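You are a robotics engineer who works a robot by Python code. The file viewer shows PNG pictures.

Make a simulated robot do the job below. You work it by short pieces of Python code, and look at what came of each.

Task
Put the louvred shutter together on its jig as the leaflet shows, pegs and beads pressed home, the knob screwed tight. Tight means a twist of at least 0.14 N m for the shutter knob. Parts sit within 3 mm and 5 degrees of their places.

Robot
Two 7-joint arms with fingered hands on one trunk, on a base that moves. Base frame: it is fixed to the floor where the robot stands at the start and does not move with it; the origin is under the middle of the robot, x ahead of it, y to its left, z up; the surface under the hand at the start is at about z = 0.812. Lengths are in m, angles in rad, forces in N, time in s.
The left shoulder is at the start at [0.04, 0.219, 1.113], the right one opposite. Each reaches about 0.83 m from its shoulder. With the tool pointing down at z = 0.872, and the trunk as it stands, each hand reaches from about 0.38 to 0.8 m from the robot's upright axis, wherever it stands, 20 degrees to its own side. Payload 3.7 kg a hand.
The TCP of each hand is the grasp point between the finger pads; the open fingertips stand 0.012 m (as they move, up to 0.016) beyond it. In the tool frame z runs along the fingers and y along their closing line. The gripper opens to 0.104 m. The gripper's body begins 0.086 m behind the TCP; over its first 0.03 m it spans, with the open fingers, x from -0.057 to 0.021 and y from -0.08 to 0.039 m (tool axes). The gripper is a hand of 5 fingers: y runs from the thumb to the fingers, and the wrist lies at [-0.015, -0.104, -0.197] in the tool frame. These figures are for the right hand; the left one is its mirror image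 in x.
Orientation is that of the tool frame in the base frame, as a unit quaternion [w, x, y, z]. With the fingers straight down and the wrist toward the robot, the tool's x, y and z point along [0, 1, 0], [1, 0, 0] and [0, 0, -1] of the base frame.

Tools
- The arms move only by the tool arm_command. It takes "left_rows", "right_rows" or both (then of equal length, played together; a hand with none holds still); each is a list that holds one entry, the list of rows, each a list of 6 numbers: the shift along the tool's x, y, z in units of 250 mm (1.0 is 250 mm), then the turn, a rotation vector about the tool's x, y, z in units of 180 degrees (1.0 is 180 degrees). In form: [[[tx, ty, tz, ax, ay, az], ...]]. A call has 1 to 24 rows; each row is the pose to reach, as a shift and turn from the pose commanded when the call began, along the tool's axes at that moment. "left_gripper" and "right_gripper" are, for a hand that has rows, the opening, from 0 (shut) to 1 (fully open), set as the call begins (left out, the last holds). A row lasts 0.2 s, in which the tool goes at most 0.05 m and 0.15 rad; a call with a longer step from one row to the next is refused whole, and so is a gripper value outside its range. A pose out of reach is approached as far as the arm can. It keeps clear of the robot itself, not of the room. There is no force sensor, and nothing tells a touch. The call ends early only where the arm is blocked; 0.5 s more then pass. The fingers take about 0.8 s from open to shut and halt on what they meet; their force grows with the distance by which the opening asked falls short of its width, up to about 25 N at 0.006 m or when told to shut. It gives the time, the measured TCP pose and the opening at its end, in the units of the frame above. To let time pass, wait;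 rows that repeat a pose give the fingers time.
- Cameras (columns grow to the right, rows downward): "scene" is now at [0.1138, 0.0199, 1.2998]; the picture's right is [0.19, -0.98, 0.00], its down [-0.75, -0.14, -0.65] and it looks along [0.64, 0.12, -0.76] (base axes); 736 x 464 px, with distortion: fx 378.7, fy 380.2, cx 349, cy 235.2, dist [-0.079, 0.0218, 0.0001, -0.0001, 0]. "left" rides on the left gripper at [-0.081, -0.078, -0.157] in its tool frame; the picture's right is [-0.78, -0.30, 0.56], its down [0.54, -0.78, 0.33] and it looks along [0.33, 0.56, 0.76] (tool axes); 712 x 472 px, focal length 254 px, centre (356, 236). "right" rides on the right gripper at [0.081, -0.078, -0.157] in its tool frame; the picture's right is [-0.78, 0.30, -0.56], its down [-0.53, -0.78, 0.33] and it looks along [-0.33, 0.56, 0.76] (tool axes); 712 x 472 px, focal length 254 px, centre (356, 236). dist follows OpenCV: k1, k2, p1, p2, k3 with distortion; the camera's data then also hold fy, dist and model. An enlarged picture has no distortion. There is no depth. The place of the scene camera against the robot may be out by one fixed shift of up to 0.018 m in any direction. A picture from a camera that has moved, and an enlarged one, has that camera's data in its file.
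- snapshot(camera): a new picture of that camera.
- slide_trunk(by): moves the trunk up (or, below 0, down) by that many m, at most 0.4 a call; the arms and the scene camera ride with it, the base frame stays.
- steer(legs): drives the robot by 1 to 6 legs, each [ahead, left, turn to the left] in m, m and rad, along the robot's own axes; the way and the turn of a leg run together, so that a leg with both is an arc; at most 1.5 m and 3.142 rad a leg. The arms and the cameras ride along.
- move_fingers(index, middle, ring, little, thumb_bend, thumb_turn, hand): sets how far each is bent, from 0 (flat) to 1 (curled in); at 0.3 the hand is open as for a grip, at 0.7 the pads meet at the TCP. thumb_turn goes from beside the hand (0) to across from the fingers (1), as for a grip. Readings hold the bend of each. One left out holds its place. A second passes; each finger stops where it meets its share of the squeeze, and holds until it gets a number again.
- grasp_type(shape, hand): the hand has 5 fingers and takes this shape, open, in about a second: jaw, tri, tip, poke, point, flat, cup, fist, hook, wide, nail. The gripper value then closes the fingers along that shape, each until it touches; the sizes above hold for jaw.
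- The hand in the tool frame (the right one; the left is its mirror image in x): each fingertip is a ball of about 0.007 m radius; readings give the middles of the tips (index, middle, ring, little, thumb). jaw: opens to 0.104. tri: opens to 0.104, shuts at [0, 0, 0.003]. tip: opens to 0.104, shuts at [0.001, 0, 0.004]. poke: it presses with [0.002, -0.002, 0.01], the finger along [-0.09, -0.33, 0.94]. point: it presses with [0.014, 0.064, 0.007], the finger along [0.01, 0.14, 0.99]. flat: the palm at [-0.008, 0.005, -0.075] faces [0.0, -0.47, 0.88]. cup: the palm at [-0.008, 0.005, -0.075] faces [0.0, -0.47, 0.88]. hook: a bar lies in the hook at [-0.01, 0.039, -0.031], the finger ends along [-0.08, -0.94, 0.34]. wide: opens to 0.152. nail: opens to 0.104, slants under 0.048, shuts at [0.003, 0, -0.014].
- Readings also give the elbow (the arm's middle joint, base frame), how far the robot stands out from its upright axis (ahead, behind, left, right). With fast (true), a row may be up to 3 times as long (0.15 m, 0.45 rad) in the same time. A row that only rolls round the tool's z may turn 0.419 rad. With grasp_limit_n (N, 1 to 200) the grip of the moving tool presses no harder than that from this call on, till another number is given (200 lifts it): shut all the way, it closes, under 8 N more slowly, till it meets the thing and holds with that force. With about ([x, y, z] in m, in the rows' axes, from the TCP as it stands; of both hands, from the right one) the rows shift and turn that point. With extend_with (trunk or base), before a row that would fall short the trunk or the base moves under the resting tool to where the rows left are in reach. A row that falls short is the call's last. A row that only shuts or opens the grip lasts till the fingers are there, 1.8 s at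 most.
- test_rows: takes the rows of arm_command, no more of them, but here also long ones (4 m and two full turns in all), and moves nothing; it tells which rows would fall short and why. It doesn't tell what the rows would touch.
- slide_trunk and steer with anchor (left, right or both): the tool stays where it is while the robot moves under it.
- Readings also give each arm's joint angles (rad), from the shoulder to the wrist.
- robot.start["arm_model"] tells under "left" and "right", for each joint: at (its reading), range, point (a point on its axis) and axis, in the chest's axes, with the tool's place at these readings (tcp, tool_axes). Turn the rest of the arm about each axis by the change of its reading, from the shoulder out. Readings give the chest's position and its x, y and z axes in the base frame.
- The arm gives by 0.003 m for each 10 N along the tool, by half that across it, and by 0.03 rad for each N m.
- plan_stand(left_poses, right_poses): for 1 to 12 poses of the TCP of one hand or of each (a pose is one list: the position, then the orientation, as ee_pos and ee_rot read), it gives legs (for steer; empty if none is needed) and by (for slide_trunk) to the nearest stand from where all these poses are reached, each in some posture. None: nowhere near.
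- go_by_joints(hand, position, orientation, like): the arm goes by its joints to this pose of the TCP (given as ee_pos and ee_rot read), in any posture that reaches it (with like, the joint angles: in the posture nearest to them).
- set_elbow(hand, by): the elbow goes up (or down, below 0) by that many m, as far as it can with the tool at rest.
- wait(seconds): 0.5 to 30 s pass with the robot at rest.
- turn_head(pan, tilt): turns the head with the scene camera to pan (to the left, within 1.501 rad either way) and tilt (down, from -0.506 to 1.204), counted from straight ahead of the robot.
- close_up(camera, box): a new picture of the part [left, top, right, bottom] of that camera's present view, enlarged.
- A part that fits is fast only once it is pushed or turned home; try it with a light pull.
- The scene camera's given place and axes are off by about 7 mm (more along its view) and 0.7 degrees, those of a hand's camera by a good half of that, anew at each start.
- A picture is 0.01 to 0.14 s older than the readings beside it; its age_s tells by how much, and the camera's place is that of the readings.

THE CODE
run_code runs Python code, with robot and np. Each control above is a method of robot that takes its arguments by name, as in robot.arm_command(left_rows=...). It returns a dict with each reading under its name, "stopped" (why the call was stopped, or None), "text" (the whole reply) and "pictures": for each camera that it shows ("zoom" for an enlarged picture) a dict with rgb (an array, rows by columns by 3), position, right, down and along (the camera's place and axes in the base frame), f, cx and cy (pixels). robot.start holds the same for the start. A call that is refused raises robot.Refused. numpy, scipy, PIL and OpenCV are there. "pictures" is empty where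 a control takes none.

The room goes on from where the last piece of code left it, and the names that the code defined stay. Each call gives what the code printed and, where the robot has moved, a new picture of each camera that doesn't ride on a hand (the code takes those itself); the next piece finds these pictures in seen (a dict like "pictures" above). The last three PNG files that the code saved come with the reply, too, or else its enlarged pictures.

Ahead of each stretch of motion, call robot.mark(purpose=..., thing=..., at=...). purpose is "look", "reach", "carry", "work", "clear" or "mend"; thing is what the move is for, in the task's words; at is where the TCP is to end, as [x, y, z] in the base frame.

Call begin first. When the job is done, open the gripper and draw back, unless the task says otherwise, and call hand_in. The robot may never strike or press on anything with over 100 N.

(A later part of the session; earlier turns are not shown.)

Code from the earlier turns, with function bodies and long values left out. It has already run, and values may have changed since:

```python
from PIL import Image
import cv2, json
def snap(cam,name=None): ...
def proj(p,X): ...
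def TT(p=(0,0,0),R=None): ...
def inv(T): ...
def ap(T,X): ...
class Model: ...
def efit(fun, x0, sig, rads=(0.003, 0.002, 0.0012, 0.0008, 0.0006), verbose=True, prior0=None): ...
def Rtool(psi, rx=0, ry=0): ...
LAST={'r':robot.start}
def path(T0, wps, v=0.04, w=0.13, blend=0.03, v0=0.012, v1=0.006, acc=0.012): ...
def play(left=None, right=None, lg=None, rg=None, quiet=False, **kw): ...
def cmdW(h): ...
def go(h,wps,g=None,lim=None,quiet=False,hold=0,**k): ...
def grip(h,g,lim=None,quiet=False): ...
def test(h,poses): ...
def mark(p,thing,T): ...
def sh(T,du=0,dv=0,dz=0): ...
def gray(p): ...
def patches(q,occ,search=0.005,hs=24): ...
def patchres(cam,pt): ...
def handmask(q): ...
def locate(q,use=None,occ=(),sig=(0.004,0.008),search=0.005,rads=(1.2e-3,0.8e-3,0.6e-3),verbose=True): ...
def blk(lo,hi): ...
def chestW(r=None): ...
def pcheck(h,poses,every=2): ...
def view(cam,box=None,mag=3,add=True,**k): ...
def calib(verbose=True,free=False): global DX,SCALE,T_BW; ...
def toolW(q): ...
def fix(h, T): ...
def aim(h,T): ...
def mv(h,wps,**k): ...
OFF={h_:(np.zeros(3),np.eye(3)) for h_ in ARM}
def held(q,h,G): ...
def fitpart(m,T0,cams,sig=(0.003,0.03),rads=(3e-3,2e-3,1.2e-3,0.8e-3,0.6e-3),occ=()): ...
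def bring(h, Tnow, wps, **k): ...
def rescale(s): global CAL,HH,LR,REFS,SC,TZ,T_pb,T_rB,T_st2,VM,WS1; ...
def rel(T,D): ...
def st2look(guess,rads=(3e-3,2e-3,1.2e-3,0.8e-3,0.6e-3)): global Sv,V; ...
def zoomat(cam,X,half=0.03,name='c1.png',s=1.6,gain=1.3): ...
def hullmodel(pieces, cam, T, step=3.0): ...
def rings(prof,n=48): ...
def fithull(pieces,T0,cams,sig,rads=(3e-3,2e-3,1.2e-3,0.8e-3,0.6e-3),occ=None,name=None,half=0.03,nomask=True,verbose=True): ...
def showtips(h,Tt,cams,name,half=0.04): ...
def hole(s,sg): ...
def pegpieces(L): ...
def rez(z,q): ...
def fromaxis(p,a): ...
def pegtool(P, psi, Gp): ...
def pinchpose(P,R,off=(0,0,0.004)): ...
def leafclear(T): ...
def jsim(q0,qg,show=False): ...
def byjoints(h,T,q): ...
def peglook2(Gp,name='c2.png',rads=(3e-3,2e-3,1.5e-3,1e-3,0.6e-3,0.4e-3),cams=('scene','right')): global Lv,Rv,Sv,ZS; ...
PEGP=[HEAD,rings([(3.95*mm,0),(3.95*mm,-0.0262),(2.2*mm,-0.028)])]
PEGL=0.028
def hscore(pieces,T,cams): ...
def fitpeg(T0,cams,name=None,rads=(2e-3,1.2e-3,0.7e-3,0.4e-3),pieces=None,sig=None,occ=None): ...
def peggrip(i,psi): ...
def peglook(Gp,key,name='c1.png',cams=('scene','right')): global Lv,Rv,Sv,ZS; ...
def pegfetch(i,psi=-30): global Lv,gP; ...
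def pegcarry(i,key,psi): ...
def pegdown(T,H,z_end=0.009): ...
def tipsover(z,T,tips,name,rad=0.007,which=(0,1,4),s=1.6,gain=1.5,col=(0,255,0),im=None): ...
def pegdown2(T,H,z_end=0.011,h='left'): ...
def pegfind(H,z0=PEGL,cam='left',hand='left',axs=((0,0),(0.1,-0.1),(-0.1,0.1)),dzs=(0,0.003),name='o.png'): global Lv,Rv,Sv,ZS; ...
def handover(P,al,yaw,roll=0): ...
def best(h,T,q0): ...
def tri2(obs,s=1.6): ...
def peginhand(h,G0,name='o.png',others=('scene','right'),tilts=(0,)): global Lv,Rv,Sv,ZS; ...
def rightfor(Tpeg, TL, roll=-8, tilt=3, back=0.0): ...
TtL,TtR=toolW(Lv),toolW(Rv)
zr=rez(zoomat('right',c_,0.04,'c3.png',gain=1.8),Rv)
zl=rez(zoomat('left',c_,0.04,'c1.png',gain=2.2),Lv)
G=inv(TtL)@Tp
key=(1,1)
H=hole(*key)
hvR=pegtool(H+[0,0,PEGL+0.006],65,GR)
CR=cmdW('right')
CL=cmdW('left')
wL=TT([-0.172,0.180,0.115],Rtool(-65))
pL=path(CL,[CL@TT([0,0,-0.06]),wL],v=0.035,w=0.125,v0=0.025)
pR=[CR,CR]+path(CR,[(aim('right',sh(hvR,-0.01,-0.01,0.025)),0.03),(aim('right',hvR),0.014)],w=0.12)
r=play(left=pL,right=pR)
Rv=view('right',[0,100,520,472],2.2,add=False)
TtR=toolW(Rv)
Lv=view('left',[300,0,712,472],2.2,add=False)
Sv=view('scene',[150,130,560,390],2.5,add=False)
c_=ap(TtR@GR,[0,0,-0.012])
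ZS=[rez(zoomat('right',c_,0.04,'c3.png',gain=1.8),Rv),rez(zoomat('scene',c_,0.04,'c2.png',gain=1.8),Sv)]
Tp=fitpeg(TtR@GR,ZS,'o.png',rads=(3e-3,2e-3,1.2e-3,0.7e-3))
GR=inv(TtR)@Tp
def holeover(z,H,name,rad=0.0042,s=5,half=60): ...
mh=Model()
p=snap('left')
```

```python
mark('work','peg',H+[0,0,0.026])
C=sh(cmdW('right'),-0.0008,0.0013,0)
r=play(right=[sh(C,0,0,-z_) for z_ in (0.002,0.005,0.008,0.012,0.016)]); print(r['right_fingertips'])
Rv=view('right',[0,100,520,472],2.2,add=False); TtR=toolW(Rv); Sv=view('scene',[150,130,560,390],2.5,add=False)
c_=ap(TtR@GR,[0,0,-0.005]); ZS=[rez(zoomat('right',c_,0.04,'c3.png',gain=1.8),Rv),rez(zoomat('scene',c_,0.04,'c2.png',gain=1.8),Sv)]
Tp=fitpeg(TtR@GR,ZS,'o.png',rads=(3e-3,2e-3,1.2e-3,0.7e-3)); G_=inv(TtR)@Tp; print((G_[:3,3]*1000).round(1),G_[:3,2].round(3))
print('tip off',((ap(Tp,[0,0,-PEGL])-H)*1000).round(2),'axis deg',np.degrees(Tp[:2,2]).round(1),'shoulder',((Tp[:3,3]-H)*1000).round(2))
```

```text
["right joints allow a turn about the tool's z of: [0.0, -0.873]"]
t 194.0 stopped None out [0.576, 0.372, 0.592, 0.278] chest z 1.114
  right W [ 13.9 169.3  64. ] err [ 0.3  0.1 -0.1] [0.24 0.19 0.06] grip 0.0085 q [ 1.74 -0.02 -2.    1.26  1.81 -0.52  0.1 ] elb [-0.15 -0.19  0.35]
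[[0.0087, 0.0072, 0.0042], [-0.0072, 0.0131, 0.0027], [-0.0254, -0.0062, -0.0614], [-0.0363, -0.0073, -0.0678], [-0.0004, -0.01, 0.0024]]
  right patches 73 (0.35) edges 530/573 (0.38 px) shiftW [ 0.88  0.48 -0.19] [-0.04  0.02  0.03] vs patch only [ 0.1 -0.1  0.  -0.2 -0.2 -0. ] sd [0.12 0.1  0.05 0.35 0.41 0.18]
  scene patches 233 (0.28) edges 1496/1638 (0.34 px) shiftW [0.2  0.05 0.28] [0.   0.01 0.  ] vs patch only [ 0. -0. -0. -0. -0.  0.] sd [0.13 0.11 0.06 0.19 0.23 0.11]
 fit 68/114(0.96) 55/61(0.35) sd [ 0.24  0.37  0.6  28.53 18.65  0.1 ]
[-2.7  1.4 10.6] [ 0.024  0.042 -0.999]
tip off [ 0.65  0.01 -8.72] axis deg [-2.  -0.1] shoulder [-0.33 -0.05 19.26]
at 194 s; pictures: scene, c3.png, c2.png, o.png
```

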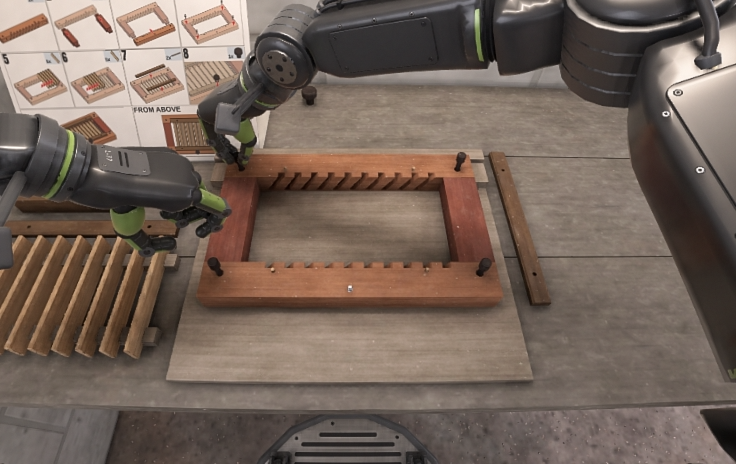

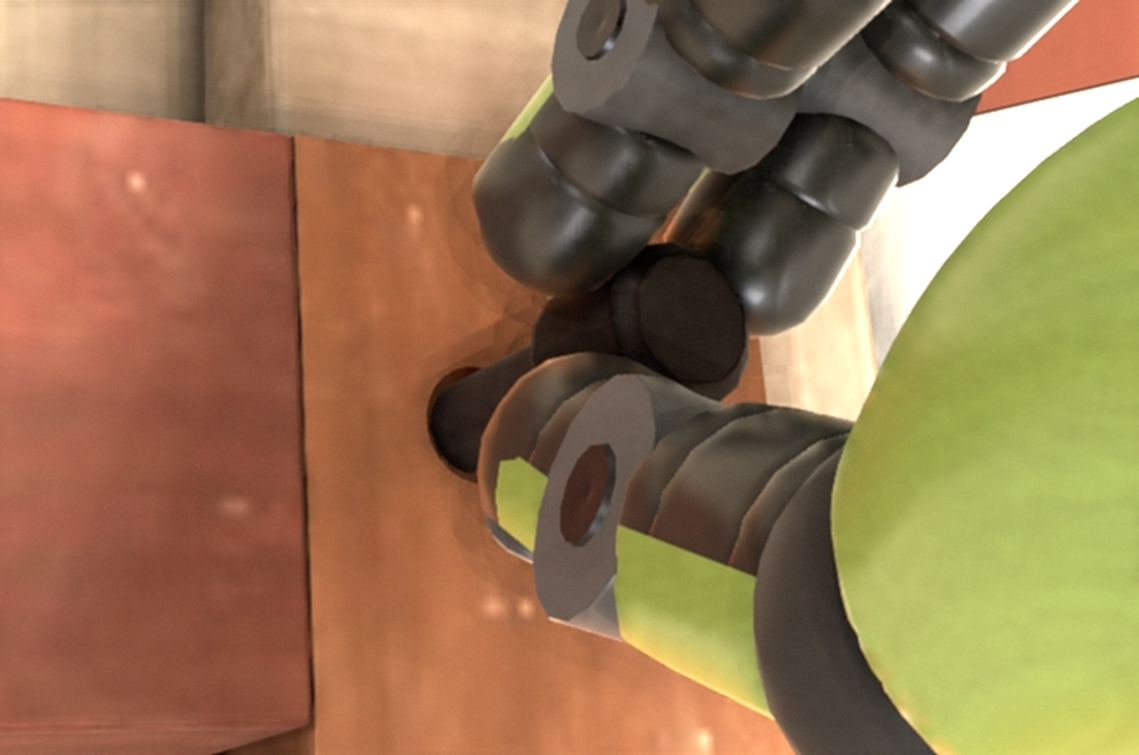

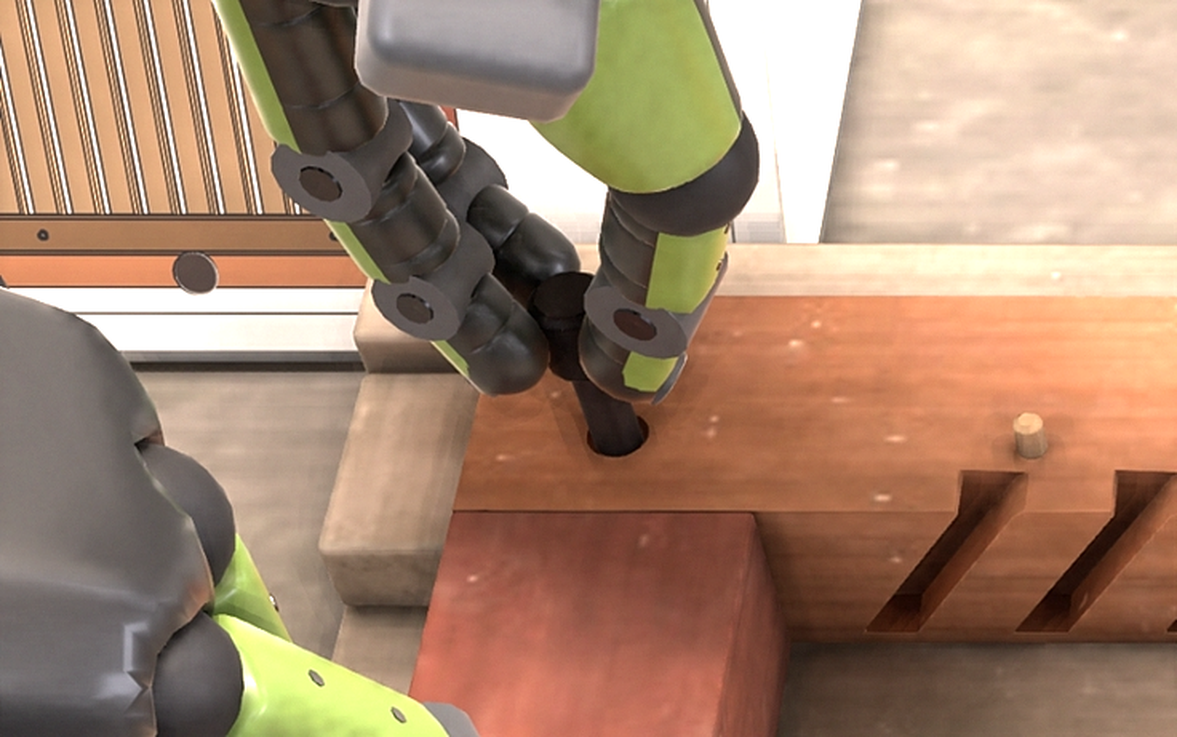

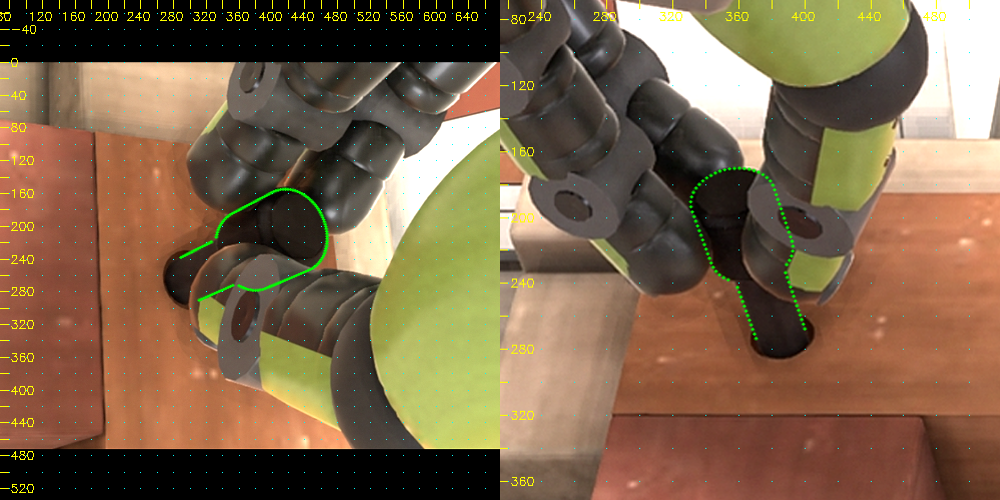

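```python
CR=cmdW('right'); OFF['right']=(np.zeros(3),np.eye(3))
hFR=TT(hole(1,-1)+[0,0,0.075],Rtool(65)); hNR=TT(hole(2,-1)+[0,0,0.075],Rtool(65))
pR=path(CR,[(sh(CR,0,0,0.04),0.02),sh(hFR,0,0.08,0.01),hFR]); pcheck('right',pR+path(hFR,[sh(hFR,0,0,-0.05),hFR,hNR,sh(hNR,0,0,-0.05)]),3)
print(test('right',pR))
```

```text
0 [0.014 0.169 0.075] D 0.518 e 0.0000 sw 116 [ 1.76 -0.02 -1.98  1.25  1.82 -0.54  0.09] sw 10..140 post min 0.222
3 [0.014 0.108 0.108] D 0.490 e 0.0000 sw 114 [ 1.83  0.16 -1.96  1.42  1.86 -0.59  0.04] sw 0..140 post min 0.212
6 [ 0.016 -0.004  0.114] D 0.456 e 0.0000 sw 110 [ 1.85  0.47 -1.95  1.59  1.91 -0.66 -0.14] sw -10..140 post min 0.179
9 [ 0.017 -0.116  0.116] D 0.446 e 0.0000 sw 104 [ 1.84  0.74 -1.92  1.64  2.   -0.79 -0.41] sw 10..130 post min 0.137
12 [ 0.017 -0.171  0.109] D 0.449 e 0.0001 sw 102 [ 1.81  0.87 -1.9   1.62  2.05 -0.84 -0.56] sw 20..130 post min 0.115
15 [ 0.016 -0.171  0.093] D 0.449 e 0.0000 sw 103 [ 1.78  0.86 -1.91  1.63  2.04 -0.81 -0.57] sw 10..130 post min 0.115
18 [-0.084 -0.17   0.109] D 0.349 e 0.0000 sw 101 [ 1.94  1.09 -2.    2.06  1.85 -0.78 -0.29] sw 30..130 post min 0.068
21 [-0.168 -0.17   0.084] D 0.267 e 0.0000 sw 100 [ 1.96  1.26 -2.09  2.37  1.6  -0.74 -0.08] sw 30..140 post min 0.027
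23 [-0.168 -0.17   0.059] D 0.270 e 0.0002 sw 102 [ 1.9   1.25 -2.13  2.36  1.51 -0.68 -0.06] sw 30..140 post min 0.024
every row is in reach
right fingertips at the last pose, as now bent (base frame): [[0.681, -0.131, 0.918], [0.698, -0.128, 0.919], [0.711, -0.15, 0.983], [0.722, -0.154, 0.989], [0.686, -0.149, 0.92]]
at 194 s; pictures: scene
```

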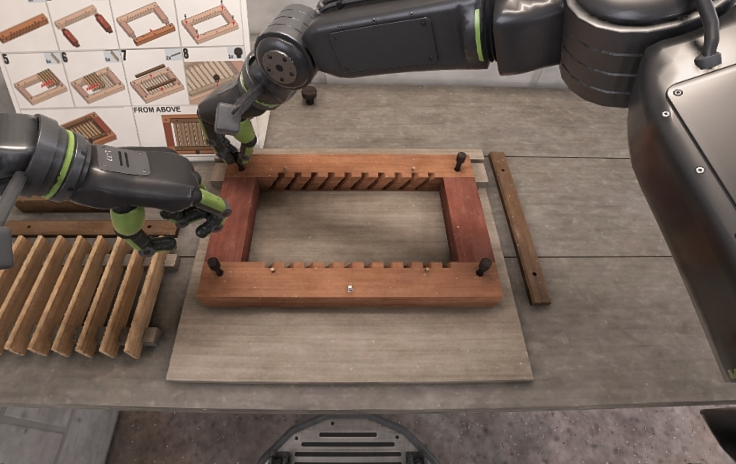

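```python
mark('clear','peg',sh(CR,0,0,0.033))
r=grip('right',0.22,quiet=True)
r=go('right',[(sh(CR,0,0,0.033),0.015)],lim=200)
mark('reach','peg',hole(1,1)+[0,0,0.04])
r=robot.grasp_type(shape='poke',hand='right'); r=robot.grasp_type(shape='poke',hand='left'); LAST['r']=r; print(r['left_fingertips'],r['right_fingertips'],r['left_grip_width'],r['right_grip_width'])
Rv=view('right',[0,100,520,472],2.2,add=False); Lv=view('left',[240,0,712,472],2.2,add=False); Sv=view('scene',[150,130,560,390],2.5,add=False)
print(rel(toolW(Rv),cmdW('right')),rel(toolW(Lv),cmdW('left')))
zr=rez(zoomat('right',ap(toolW(Rv),[0,0,0.015]),0.05,'c3.png',gain=1.8),Rv); zl=rez(zoomat('left',ap(toolW(Lv),[0,0,0.02]),0.06,'c1.png',gain=1.8),Lv); zs=rez(zoomat('scene',[-0.08,0.17,0.1],0.16,'c2.png',gain=1.6),Sv)
```

```text
["right joints allow a turn about the tool's z of: [0.873, -0.873]"]
t 196.3 stopped None out [0.576, 0.372, 0.592, 0.278] chest z 1.114
  right W [ 12.  168.7  96.6] err [-1.6 -0.5 -0.5] [0.13 0.22 0.17] grip 0.0248 q [ 1.79 -0.   -1.95  1.28  1.83 -0.58  0.09] elb [-0.15 -0.2   0.37]
[[-0.0023, 0.0041, 0.0036], [0.009, -0.0038, -0.0418], [0.0252, -0.0068, -0.0489], [0.0379, -0.0095, -0.0546], [-0.0107, 0.0008, -0.0383]] [[0.0021, 0.0006, 0.0026], [-0.0093, -0.0031, -0.0474], [-0.025, -0.007, -0.0551], [-0.0373, -0.0086, -0.0618], [0.0056, -0.0022, -0.0413]] 0.0 0.0001
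  right patches 68 (0.35) edges 611/689 (0.39 px) shiftW [-0.05  1.   -0.86] [-0.14  0.03  0.03] vs patch only [ 0.1 -0.2  0.  -0.6 -0.2  0. ] sd [0.15 0.12 0.06 0.38 0.47 0.2 ]
  left patches 271 (0.39) edges 1149/1301 (0.36 px) shiftW [-2.51 -0.2   0.27] [ 0.04  0.   -0.03] vs patch only [ 0. -0.  0. -0. -0.  0.] sd [0.05 0.04 0.03 0.09 0.12 0.06]
  scene patches 232 (0.27) edges 1539/1655 (0.32 px) shiftW [ 0.19 -0.01  0.23] [ 0.    0.01 -0.  ] vs patch only [ 0. -0. -0. -0. -0.  0.] sd [0.13 0.11 0.06 0.19 0.23 0.1 ]
off mm [-0.52  1.02 -1.32] deg [0.02 0.13 0.15] off mm [-1.12 -0.83  0.29] deg [-0.17 -0.19  0.02]
at 200 s; pictures: scene, c3.png, c1.png, c2.png
```

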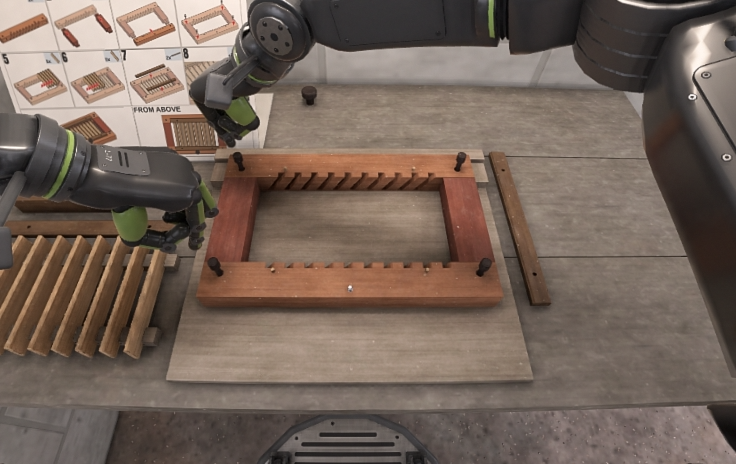

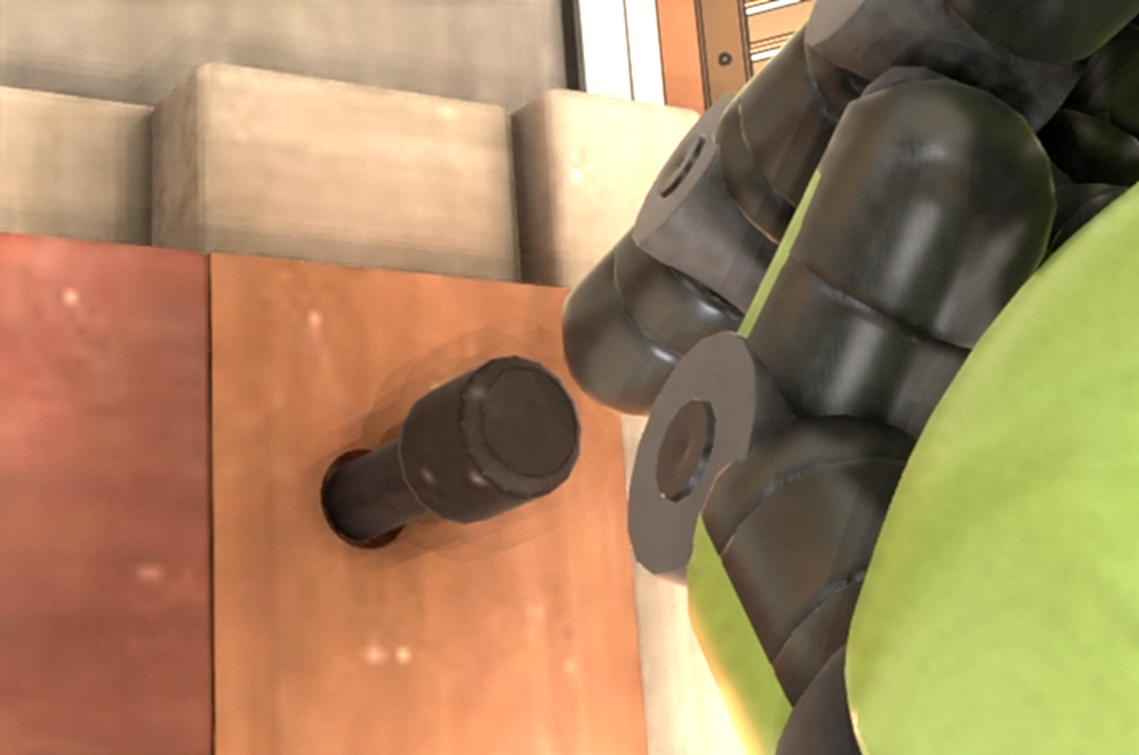

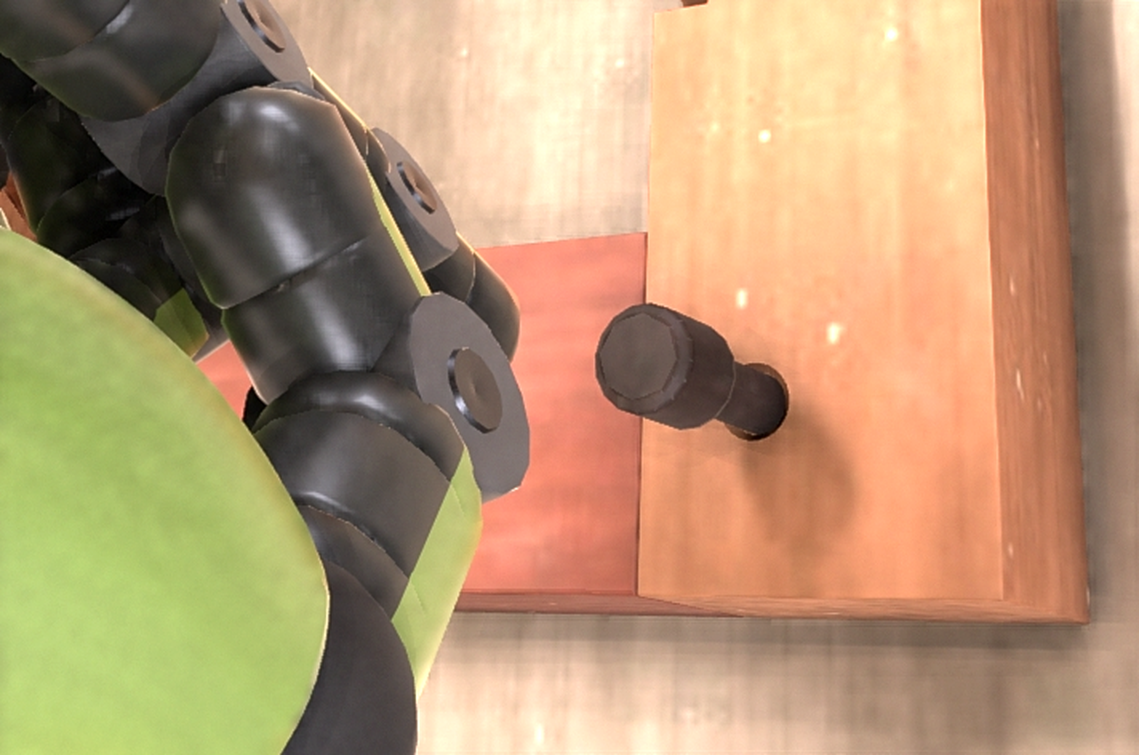

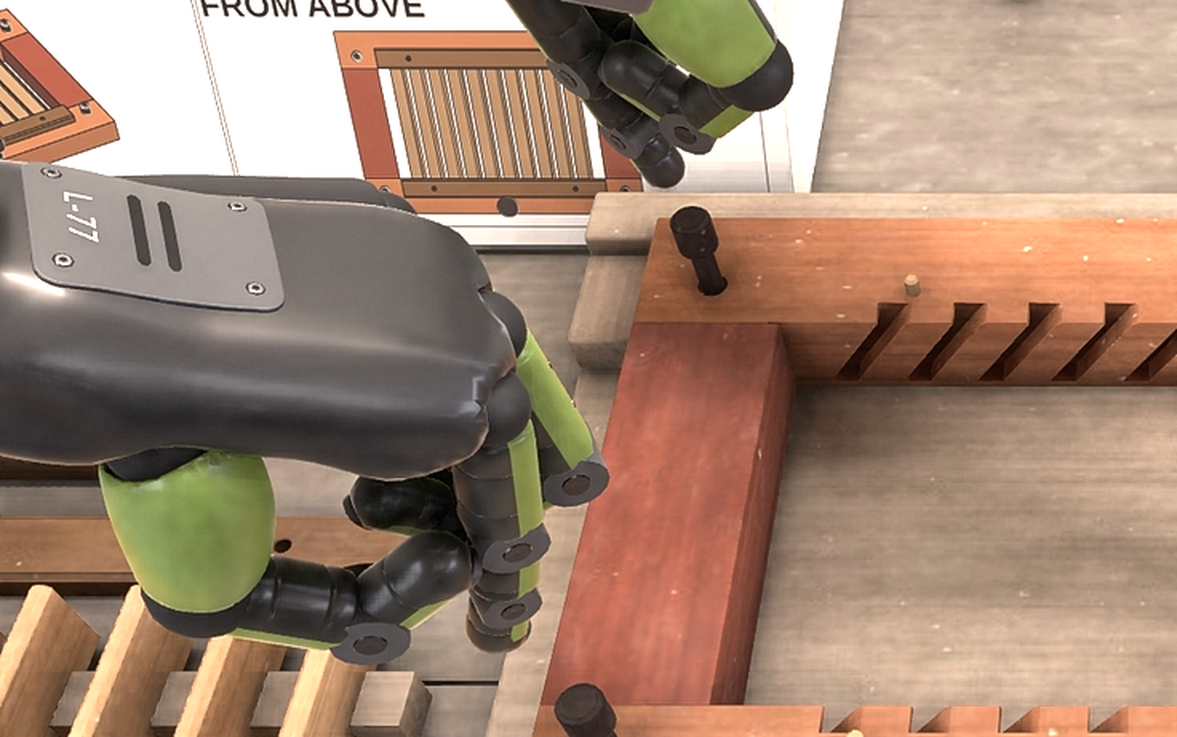

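```python
PT={}
def pegstand(key,views,z0=0.019,name=None):
    H=hole(*key); c_=H+[0,0,z0]; zs=[rez(zoomat(v['cam'],c_,0.035,None),v) for v in views]
    cs=[fitpeg(TT(H+[0,0,z0+dz]),zs,None,rads=(2e-3,1.2e-3,0.7e-3)) for dz in (0,)]
    T=fitpeg(cs[0],zs,name,rads=(0.7e-3,)); print(key,'shoulder',((T[:3,3]-H)*1000).round(2),'axis',np.degrees(T[:2,2]).round(1),'top',((ap(T,[0,0,0.013])-H)*1000).round(2)); PT[key]=T; return T
pegstand((1,1),[Rv,Sv],0.019); pegstand((2,1),[Lv,Sv],0.020); pegstand((1,-1),[Lv,Sv],0.016,'o.png'); pegstand((2,-1),[Lv,Sv],0.016)
zs1=rez(zoomat('scene',ap(toolW(Rv),[0,0,0.0]),0.04,None),Sv); zs2=rez(zoomat('scene',ap(toolW(Lv),[0,0,0.0]),0.04,None),Sv)
a=tipsover(zs1,toolW(Rv),[[0.002,0.0,0.003]],None,which=(0,),s=1); b=tipsover(zs2,toolW(Lv),[[-0.002,0.0,0.003]],None,which=(0,),s=1)
Image.fromarray(np.hstack([a,b])).save('c2.png')
a=tipsover(zr,toolW(Rv),[[0.002,0.0,0.003]],None,which=(0,),s=1); b=tipsover(zl,toolW(Lv),[[-0.002,0.0,0.003]],None,which=(0,),s=1)
Image.fromarray(np.hstack([a,b])).save('c1.png')
```

```text
fit 87/123(0.70) 83/83(0.34) sd [ 0.28  0.12  0.34 11.69 26.03  0.1 ]
 fit 86/124(0.66) 82/83(0.34) sd [ 0.28  0.12  0.34 10.97 24.44  0.1 ]
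(1, 1) shoulder [-0.39 -0.33 19.38] axis [-0.3  0.1] top [-0.47 -0.32 32.38]
 fit 84/107(0.48) 72/86(0.23) sd [0.06 0.03 0.14 3.05 5.55 0.1 ]
 fit 83/107(0.44) 71/86(0.23) sd [0.06 0.03 0.14 3.01 5.59 0.1 ]
(2, 1) shoulder [-0.1  -0.88 19.93] axis [-0.1  0.4] top [-0.12 -0.79 32.93]
 fit 87/87(0.34) 83/83(0.29) sd [ 0.12  0.09  0.13  8.89 11.68  0.1 ]
 fit 87/87(0.33) 83/83(0.30) sd [ 0.12  0.09  0.13  8.88 11.67  0.1 ]
(1, -1) shoulder [ 0.01  0.69 19.28] axis [-0.  -0.4] top [ 0.    0.61 32.28]
 fit 108/110(0.33) 67/84(0.32) sd [0.05 0.08 0.1  8.32 5.51 0.1 ]
 fit 105/108(0.33) 70/83(0.26) sd [0.05 0.08 0.1  7.58 5.42 0.1 ]
(2, -1) shoulder [-0.36  0.67 19.1 ] axis [-1.2  1.2] top [-0.63  0.95 32.1 ]
at 200 s; pictures: o.png, c2.png, c1.png
```

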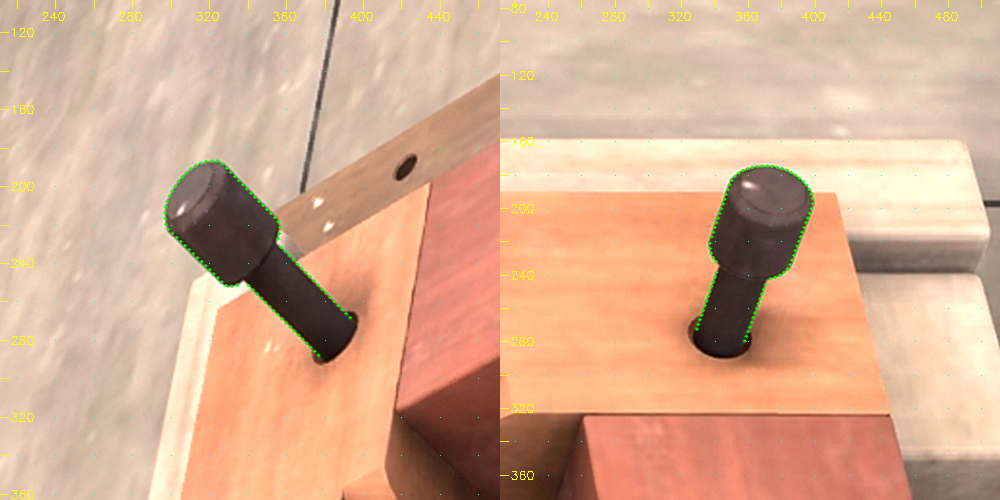

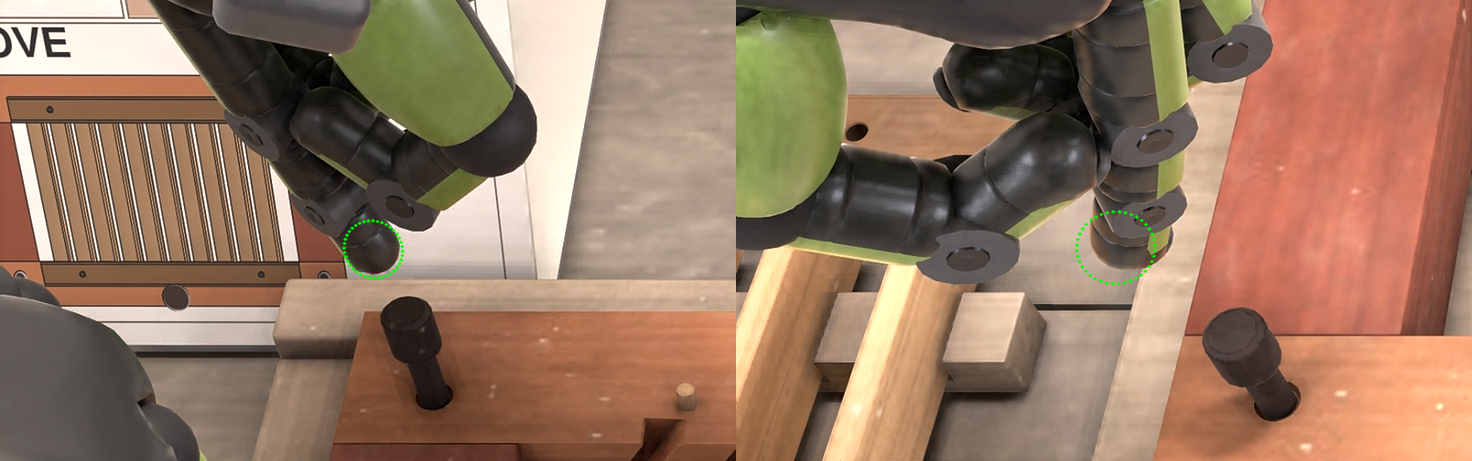

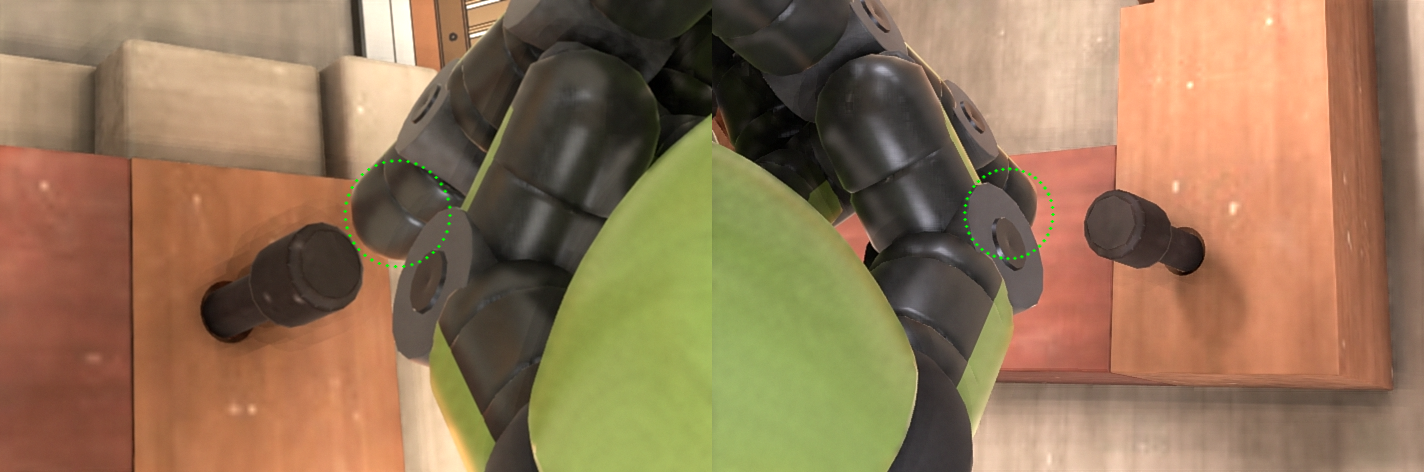

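```python
fix('right',toolW(Rv)); fix('left',toolW(Lv))
TIP={'left':np.array([-0.0021,0.0035,0.010]),'right':np.array([0.0020,0.0003,0.010])}; PSI={'left':-65,'right':65}
def pokepose(h,P): return TT(P,Rtool(PSI[h]))@TT(-TIP[h])
def pegtop(key,z): P=ap(PT[key],[0,0,0.013]); P[2]=hole(*key)[2]+z; return P
ks={'left':(2,1),'right':(1,1)}
ps={h:path(cmdW(h),[(aim(h,pokepose(h,pegtop(ks[h],0.037))),0.014)],v1=0.008) for h in ks}; n=max(map(len,ps.values()))
for h in ks: ps[h]+=[ps[h][-1]]*(n-len(ps[h]))+[aim(h,pokepose(h,pegtop(ks[h],z))) for z in (0.033,0.029,0.024,0.019,0.014,0.010,0.007)]
mark('work','peg',pokepose('left',pegtop((2,1),0.013)))
r=play(**ps); print(r['left_fingertips'][0],r['right_fingertips'][0])
Rv=view('right',[0,100,520,472],2.2,add=False); Lv=view('left',[240,0,712,472],2.2,add=False); Sv=view('scene',[150,130,560,390],2.5,add=False)
print(rel(toolW(Rv),cmdW('right')),rel(toolW(Lv),cmdW('left')))
Image.fromarray(np.hstack([(zoomat('right',hole(1,1)+[0,0,0.01],0.035,None)['rgb']*1.7).clip(0,255).astype(np.uint8),(zoomat('left',hole(2,1)+[0,0,0.01],0.035,None)['rgb']*1.7).clip(0,255).astype(np.uint8)])).save('c1.png')
Image.fromarray(np.hstack([(zoomat('scene',hole(k,1)+[0,0,0.01],0.035,None)['rgb']*1.7).clip(0,255).astype(np.uint8) for k in (1,2)])).save('c2.png')
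```

```text
offset [ 0.5 -1.   1.3] [-0.02 -0.13 -0.15]
  offset [ 1.1  0.8 -0.3] [ 0.17  0.19 -0.02]
["left joints allow a turn about the tool's z of: [3.491, -0.349]", "right joints allow a turn about the tool's z of: [1.571, -0.698]"]
t 202.2 stopped None out [0.583, 0.376, 0.588, 0.274] chest z 1.1107
  left W [-165.4  172.8   56.1] err [ 0.6 -3.   5.9] [-0.48 -0.58 -0.03] grip 0.0 q [ 1.02  1.28 -1.14  2.36  1.45 -0.95 -0.11] elb [-0.36  0.52  0.25]
  right W [ 19.5 169.2  62.3] err [0.6 0.7 9.7] [ 0.66 -0.47  0.3 ] grip 0.0001 q [ 1.64 -0.02 -1.82  1.17  1.7  -0.71  0.05] elb [-0.14 -0.19  0.32]
[-0.0017, -0.0012, 0.0027] [0.0029, -0.003, 0.0021]
  right patches 67 (0.33) edges 463/505 (0.44 px) shiftW [-0.02  1.15 -0.2 ] [-0.09  0.02 -0.02] vs patch only [-0.  -0.1  0.1 -0.3  0.  -0. ] sd [0.13 0.11 0.05 0.38 0.46 0.19]
  left patches 204 (0.34) edges 1039/1145 (0.39 px) shiftW [-1.36 -0.81 -0.26] [ 0.   -0.02 -0.01] vs patch only [ 0. -0.  0. -0. -0.  0.] sd [0.05 0.05 0.04 0.12 0.13 0.08]
  scene patches 231 (0.28) edges 1504/1607 (0.31 px) shiftW [ 0.07 -0.09  0.27] [0.01 0.01 0.  ] vs patch only [ 0. -0. -0. -0. -0.  0.] sd [0.13 0.11 0.06 0.19 0.23 0.1 ]
off mm [0.07 2.57 8.31] deg [ 0.58 -0.43  0.21] off mm [-0.82 -1.96  6.01] deg [-0.49 -0.52 -0.01]
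at 202 s; pictures: scene, c1.png, c2.png
```

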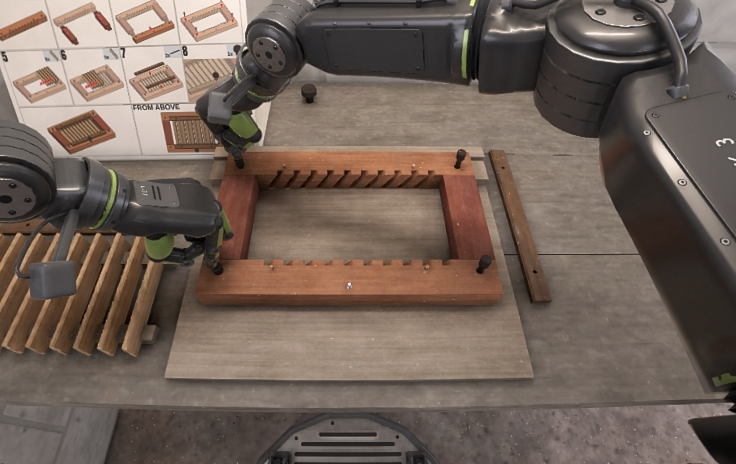

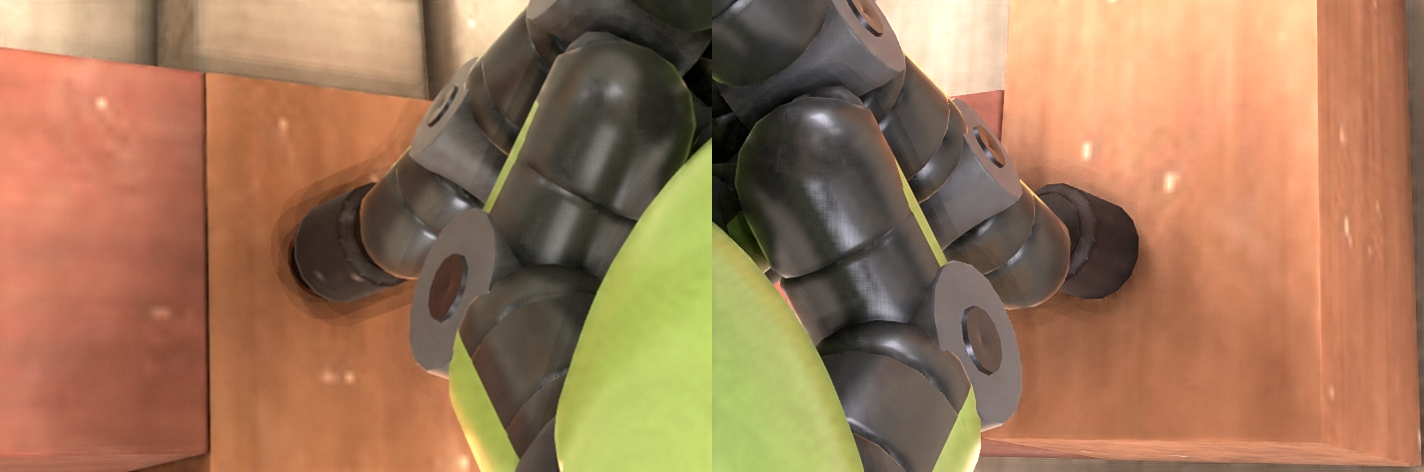

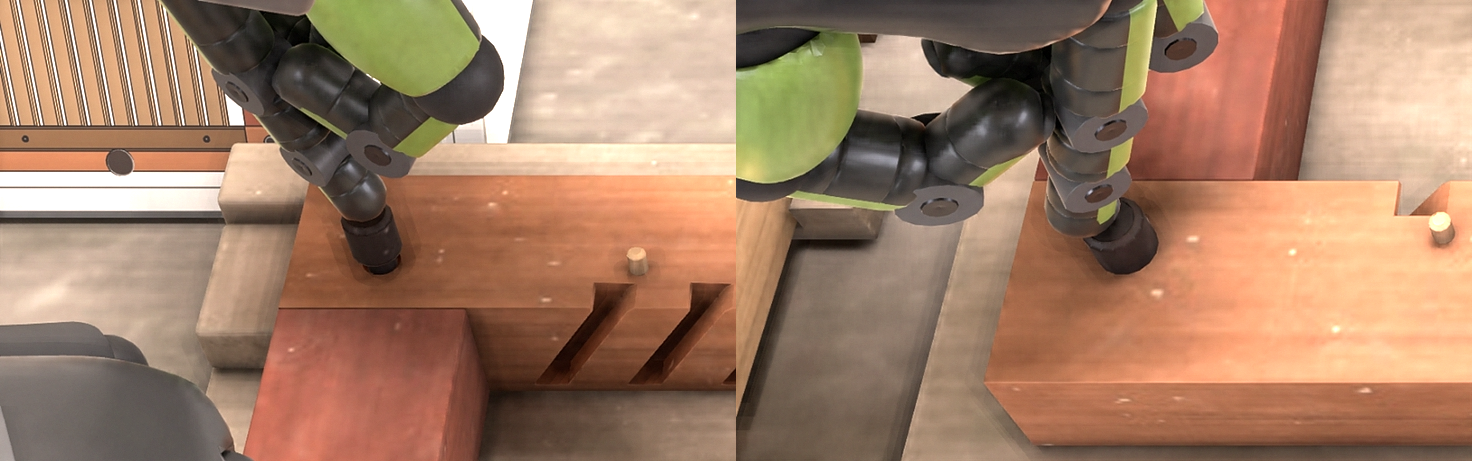

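```python
PT0=dict(PT)
pegstand((1,1),[Rv,Sv],0.004,'c1.png'); pegstand((2,1),[Lv,Sv],0.0005,'c2.png')
```

```text
fit 66/95(0.55) 39/50(0.50) sd [ 0.38  0.15  0.69 14.66 30.53  0.1 ]
 fit 63/96(0.49) 40/50(0.53) sd [ 0.4   0.16  0.74 14.54 30.45  0.1 ]
(1, 1) shoulder [-2.42 -1.27  8.41] axis [0. 1.] top [-2.41 -1.05 21.41]
 fit 54/66(0.68) 45/53(0.49) sd [ 0.13  0.08  0.18 10.11 15.69  0.1 ]
 fit 55/66(0.67) 45/52(0.53) sd [ 0.13  0.08  0.18 10.12 15.7   0.1 ]
(2, 1) shoulder [-0.35 -0.87  0.25] axis [ 0.2 -1. ] top [-0.3  -1.1  13.25]
at 202 s; pictures: c1.png, c2.png
```

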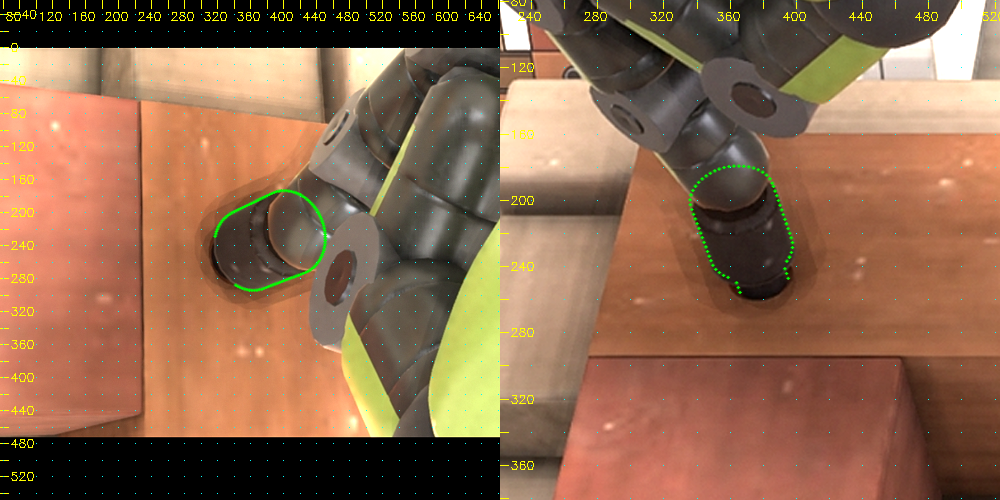

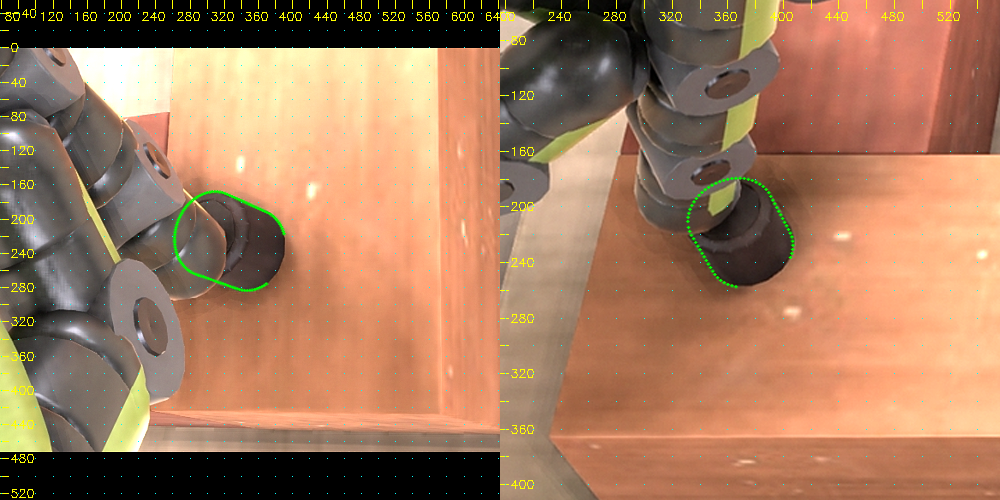

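```python
CL,CR=cmdW('left'),cmdW('right'); mark('work','peg',pokepose('right',pegtop((1,1),0.013)))
r=play(left=[sh(CL,0,0,z) for z in (0.005,0.014,0.024)],right=[sh(CR,0,0,-z) for z in (0.003,0.0055,0.007)]); print(r['left_fingertips'][0],r['right_fingertips'][0])
def pegdepth(key,views,name=None,z0=0.001):
    # only the depth is free: the shank is in its hole
    H=hole(*key); P=PT0[key][:3,3].copy(); zs=[rez(zoomat(v['cam'],H+[0,0,0.008],0.035,None),v) for v in views]; o=[]
    for z in (z0,z0+0.002,z0+0.004):
        P[2]=H[2]+z; T=fithull(PEGP,TT(P),zs,[0.0002,0.0002,0.005,1e-4,1e-4,1e-4],rads=(2e-3,1.2e-3,0.7e-3),verbose=False); o.append((hscore(PEGP,T,zs),T))
    T=fithull(PEGP,max(o,key=lambda t:t[0])[1],zs,[0.0002,0.0002,0.005,1e-4,1e-4,1e-4],rads=(0.6e-3,),name=name,half=0.025); print(key,'shoulder',((T[:3,3]-H)*1000).round(2)); return T
Rv=view('right',[0,100,520,472],2.2,add=False); Lv=view('left',[240,0,712,472],2.2,add=False); Sv=view('scene',[150,130,560,390],2.5,add=False)
print(rel(toolW(Rv),cmdW('right')))
pegdepth((1,1),[Rv,Sv],'c1.png'); pegdepth((2,1),[Lv,Sv],'c2.png')
```

```text
["left joints allow a turn about the tool's z of: [3.491, -0.349]", "right joints allow a turn about the tool's z of: [1.571, -0.698]"]
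t 204.1 stopped None out [0.584, 0.374, 0.588, 0.272] chest z 1.1123
  left W [-166.2  176.3   74.3] err [-0.2  0.5  0.1] [-0.19 -0.09  0.11] grip 0.0 q [ 1.06  1.28 -1.12  2.36  1.5  -1.   -0.1 ] elb [-0.36  0.52  0.25]
  right W [ 19.2 170.8  54.9] err [0.4 2.3 9.3] [ 0.7  -0.36  0.19] grip 0.0001 q [ 1.58 -0.02 -1.77  1.17  1.62 -0.74  0.06] elb [-0.14 -0.19  0.3 ]
[-0.003, -0.0005, 0.0021] [0.0033, -0.0017, 0.0017]
  right patches 67 (0.32) edges 452/492 (0.50 px) shiftW [0.29 1.36 0.53] [ 0.11 -0.04  0.05] vs patch only [-0.  -0.   0.  -0.1  0.1  0. ] sd [0.13 0.1  0.05 0.38 0.44 0.19]
  left patches 242 (0.36) edges 1087/1206 (0.37 px) shiftW [-1.24 -1.33 -0.4 ] [-0.03  0.01 -0.04] vs patch only [ 0. -0.  0. -0. -0.  0.] sd [0.04 0.04 0.03 0.1  0.11 0.07]
  scene patches 231 (0.28) edges 1489/1606 (0.33 px) shiftW [ 0.1  -0.08  0.26] [0.01 0.01 0.  ] vs patch only [ 0.   0.  -0.   0.  -0.1  0. ] sd [0.13 0.11 0.06 0.19 0.23 0.11]
off mm [0.82 3.46 9.39] deg [ 0.65 -0.37  0.16]
 fit 56/90(1.03) 41/42(0.49) sd [0.17 0.08 0.29 0.1  0.1  0.1 ]
(1, 1) shoulder [-0.47 -0.26 -0.13]
 fit 74/99(0.70) 57/65(0.53) sd [0.09 0.05 0.15 0.1  0.1  0.1 ]
(2, 1) shoulder [-0.14 -1.16  0.15]
at 204 s; pictures: scene, c1.png, c2.png
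```

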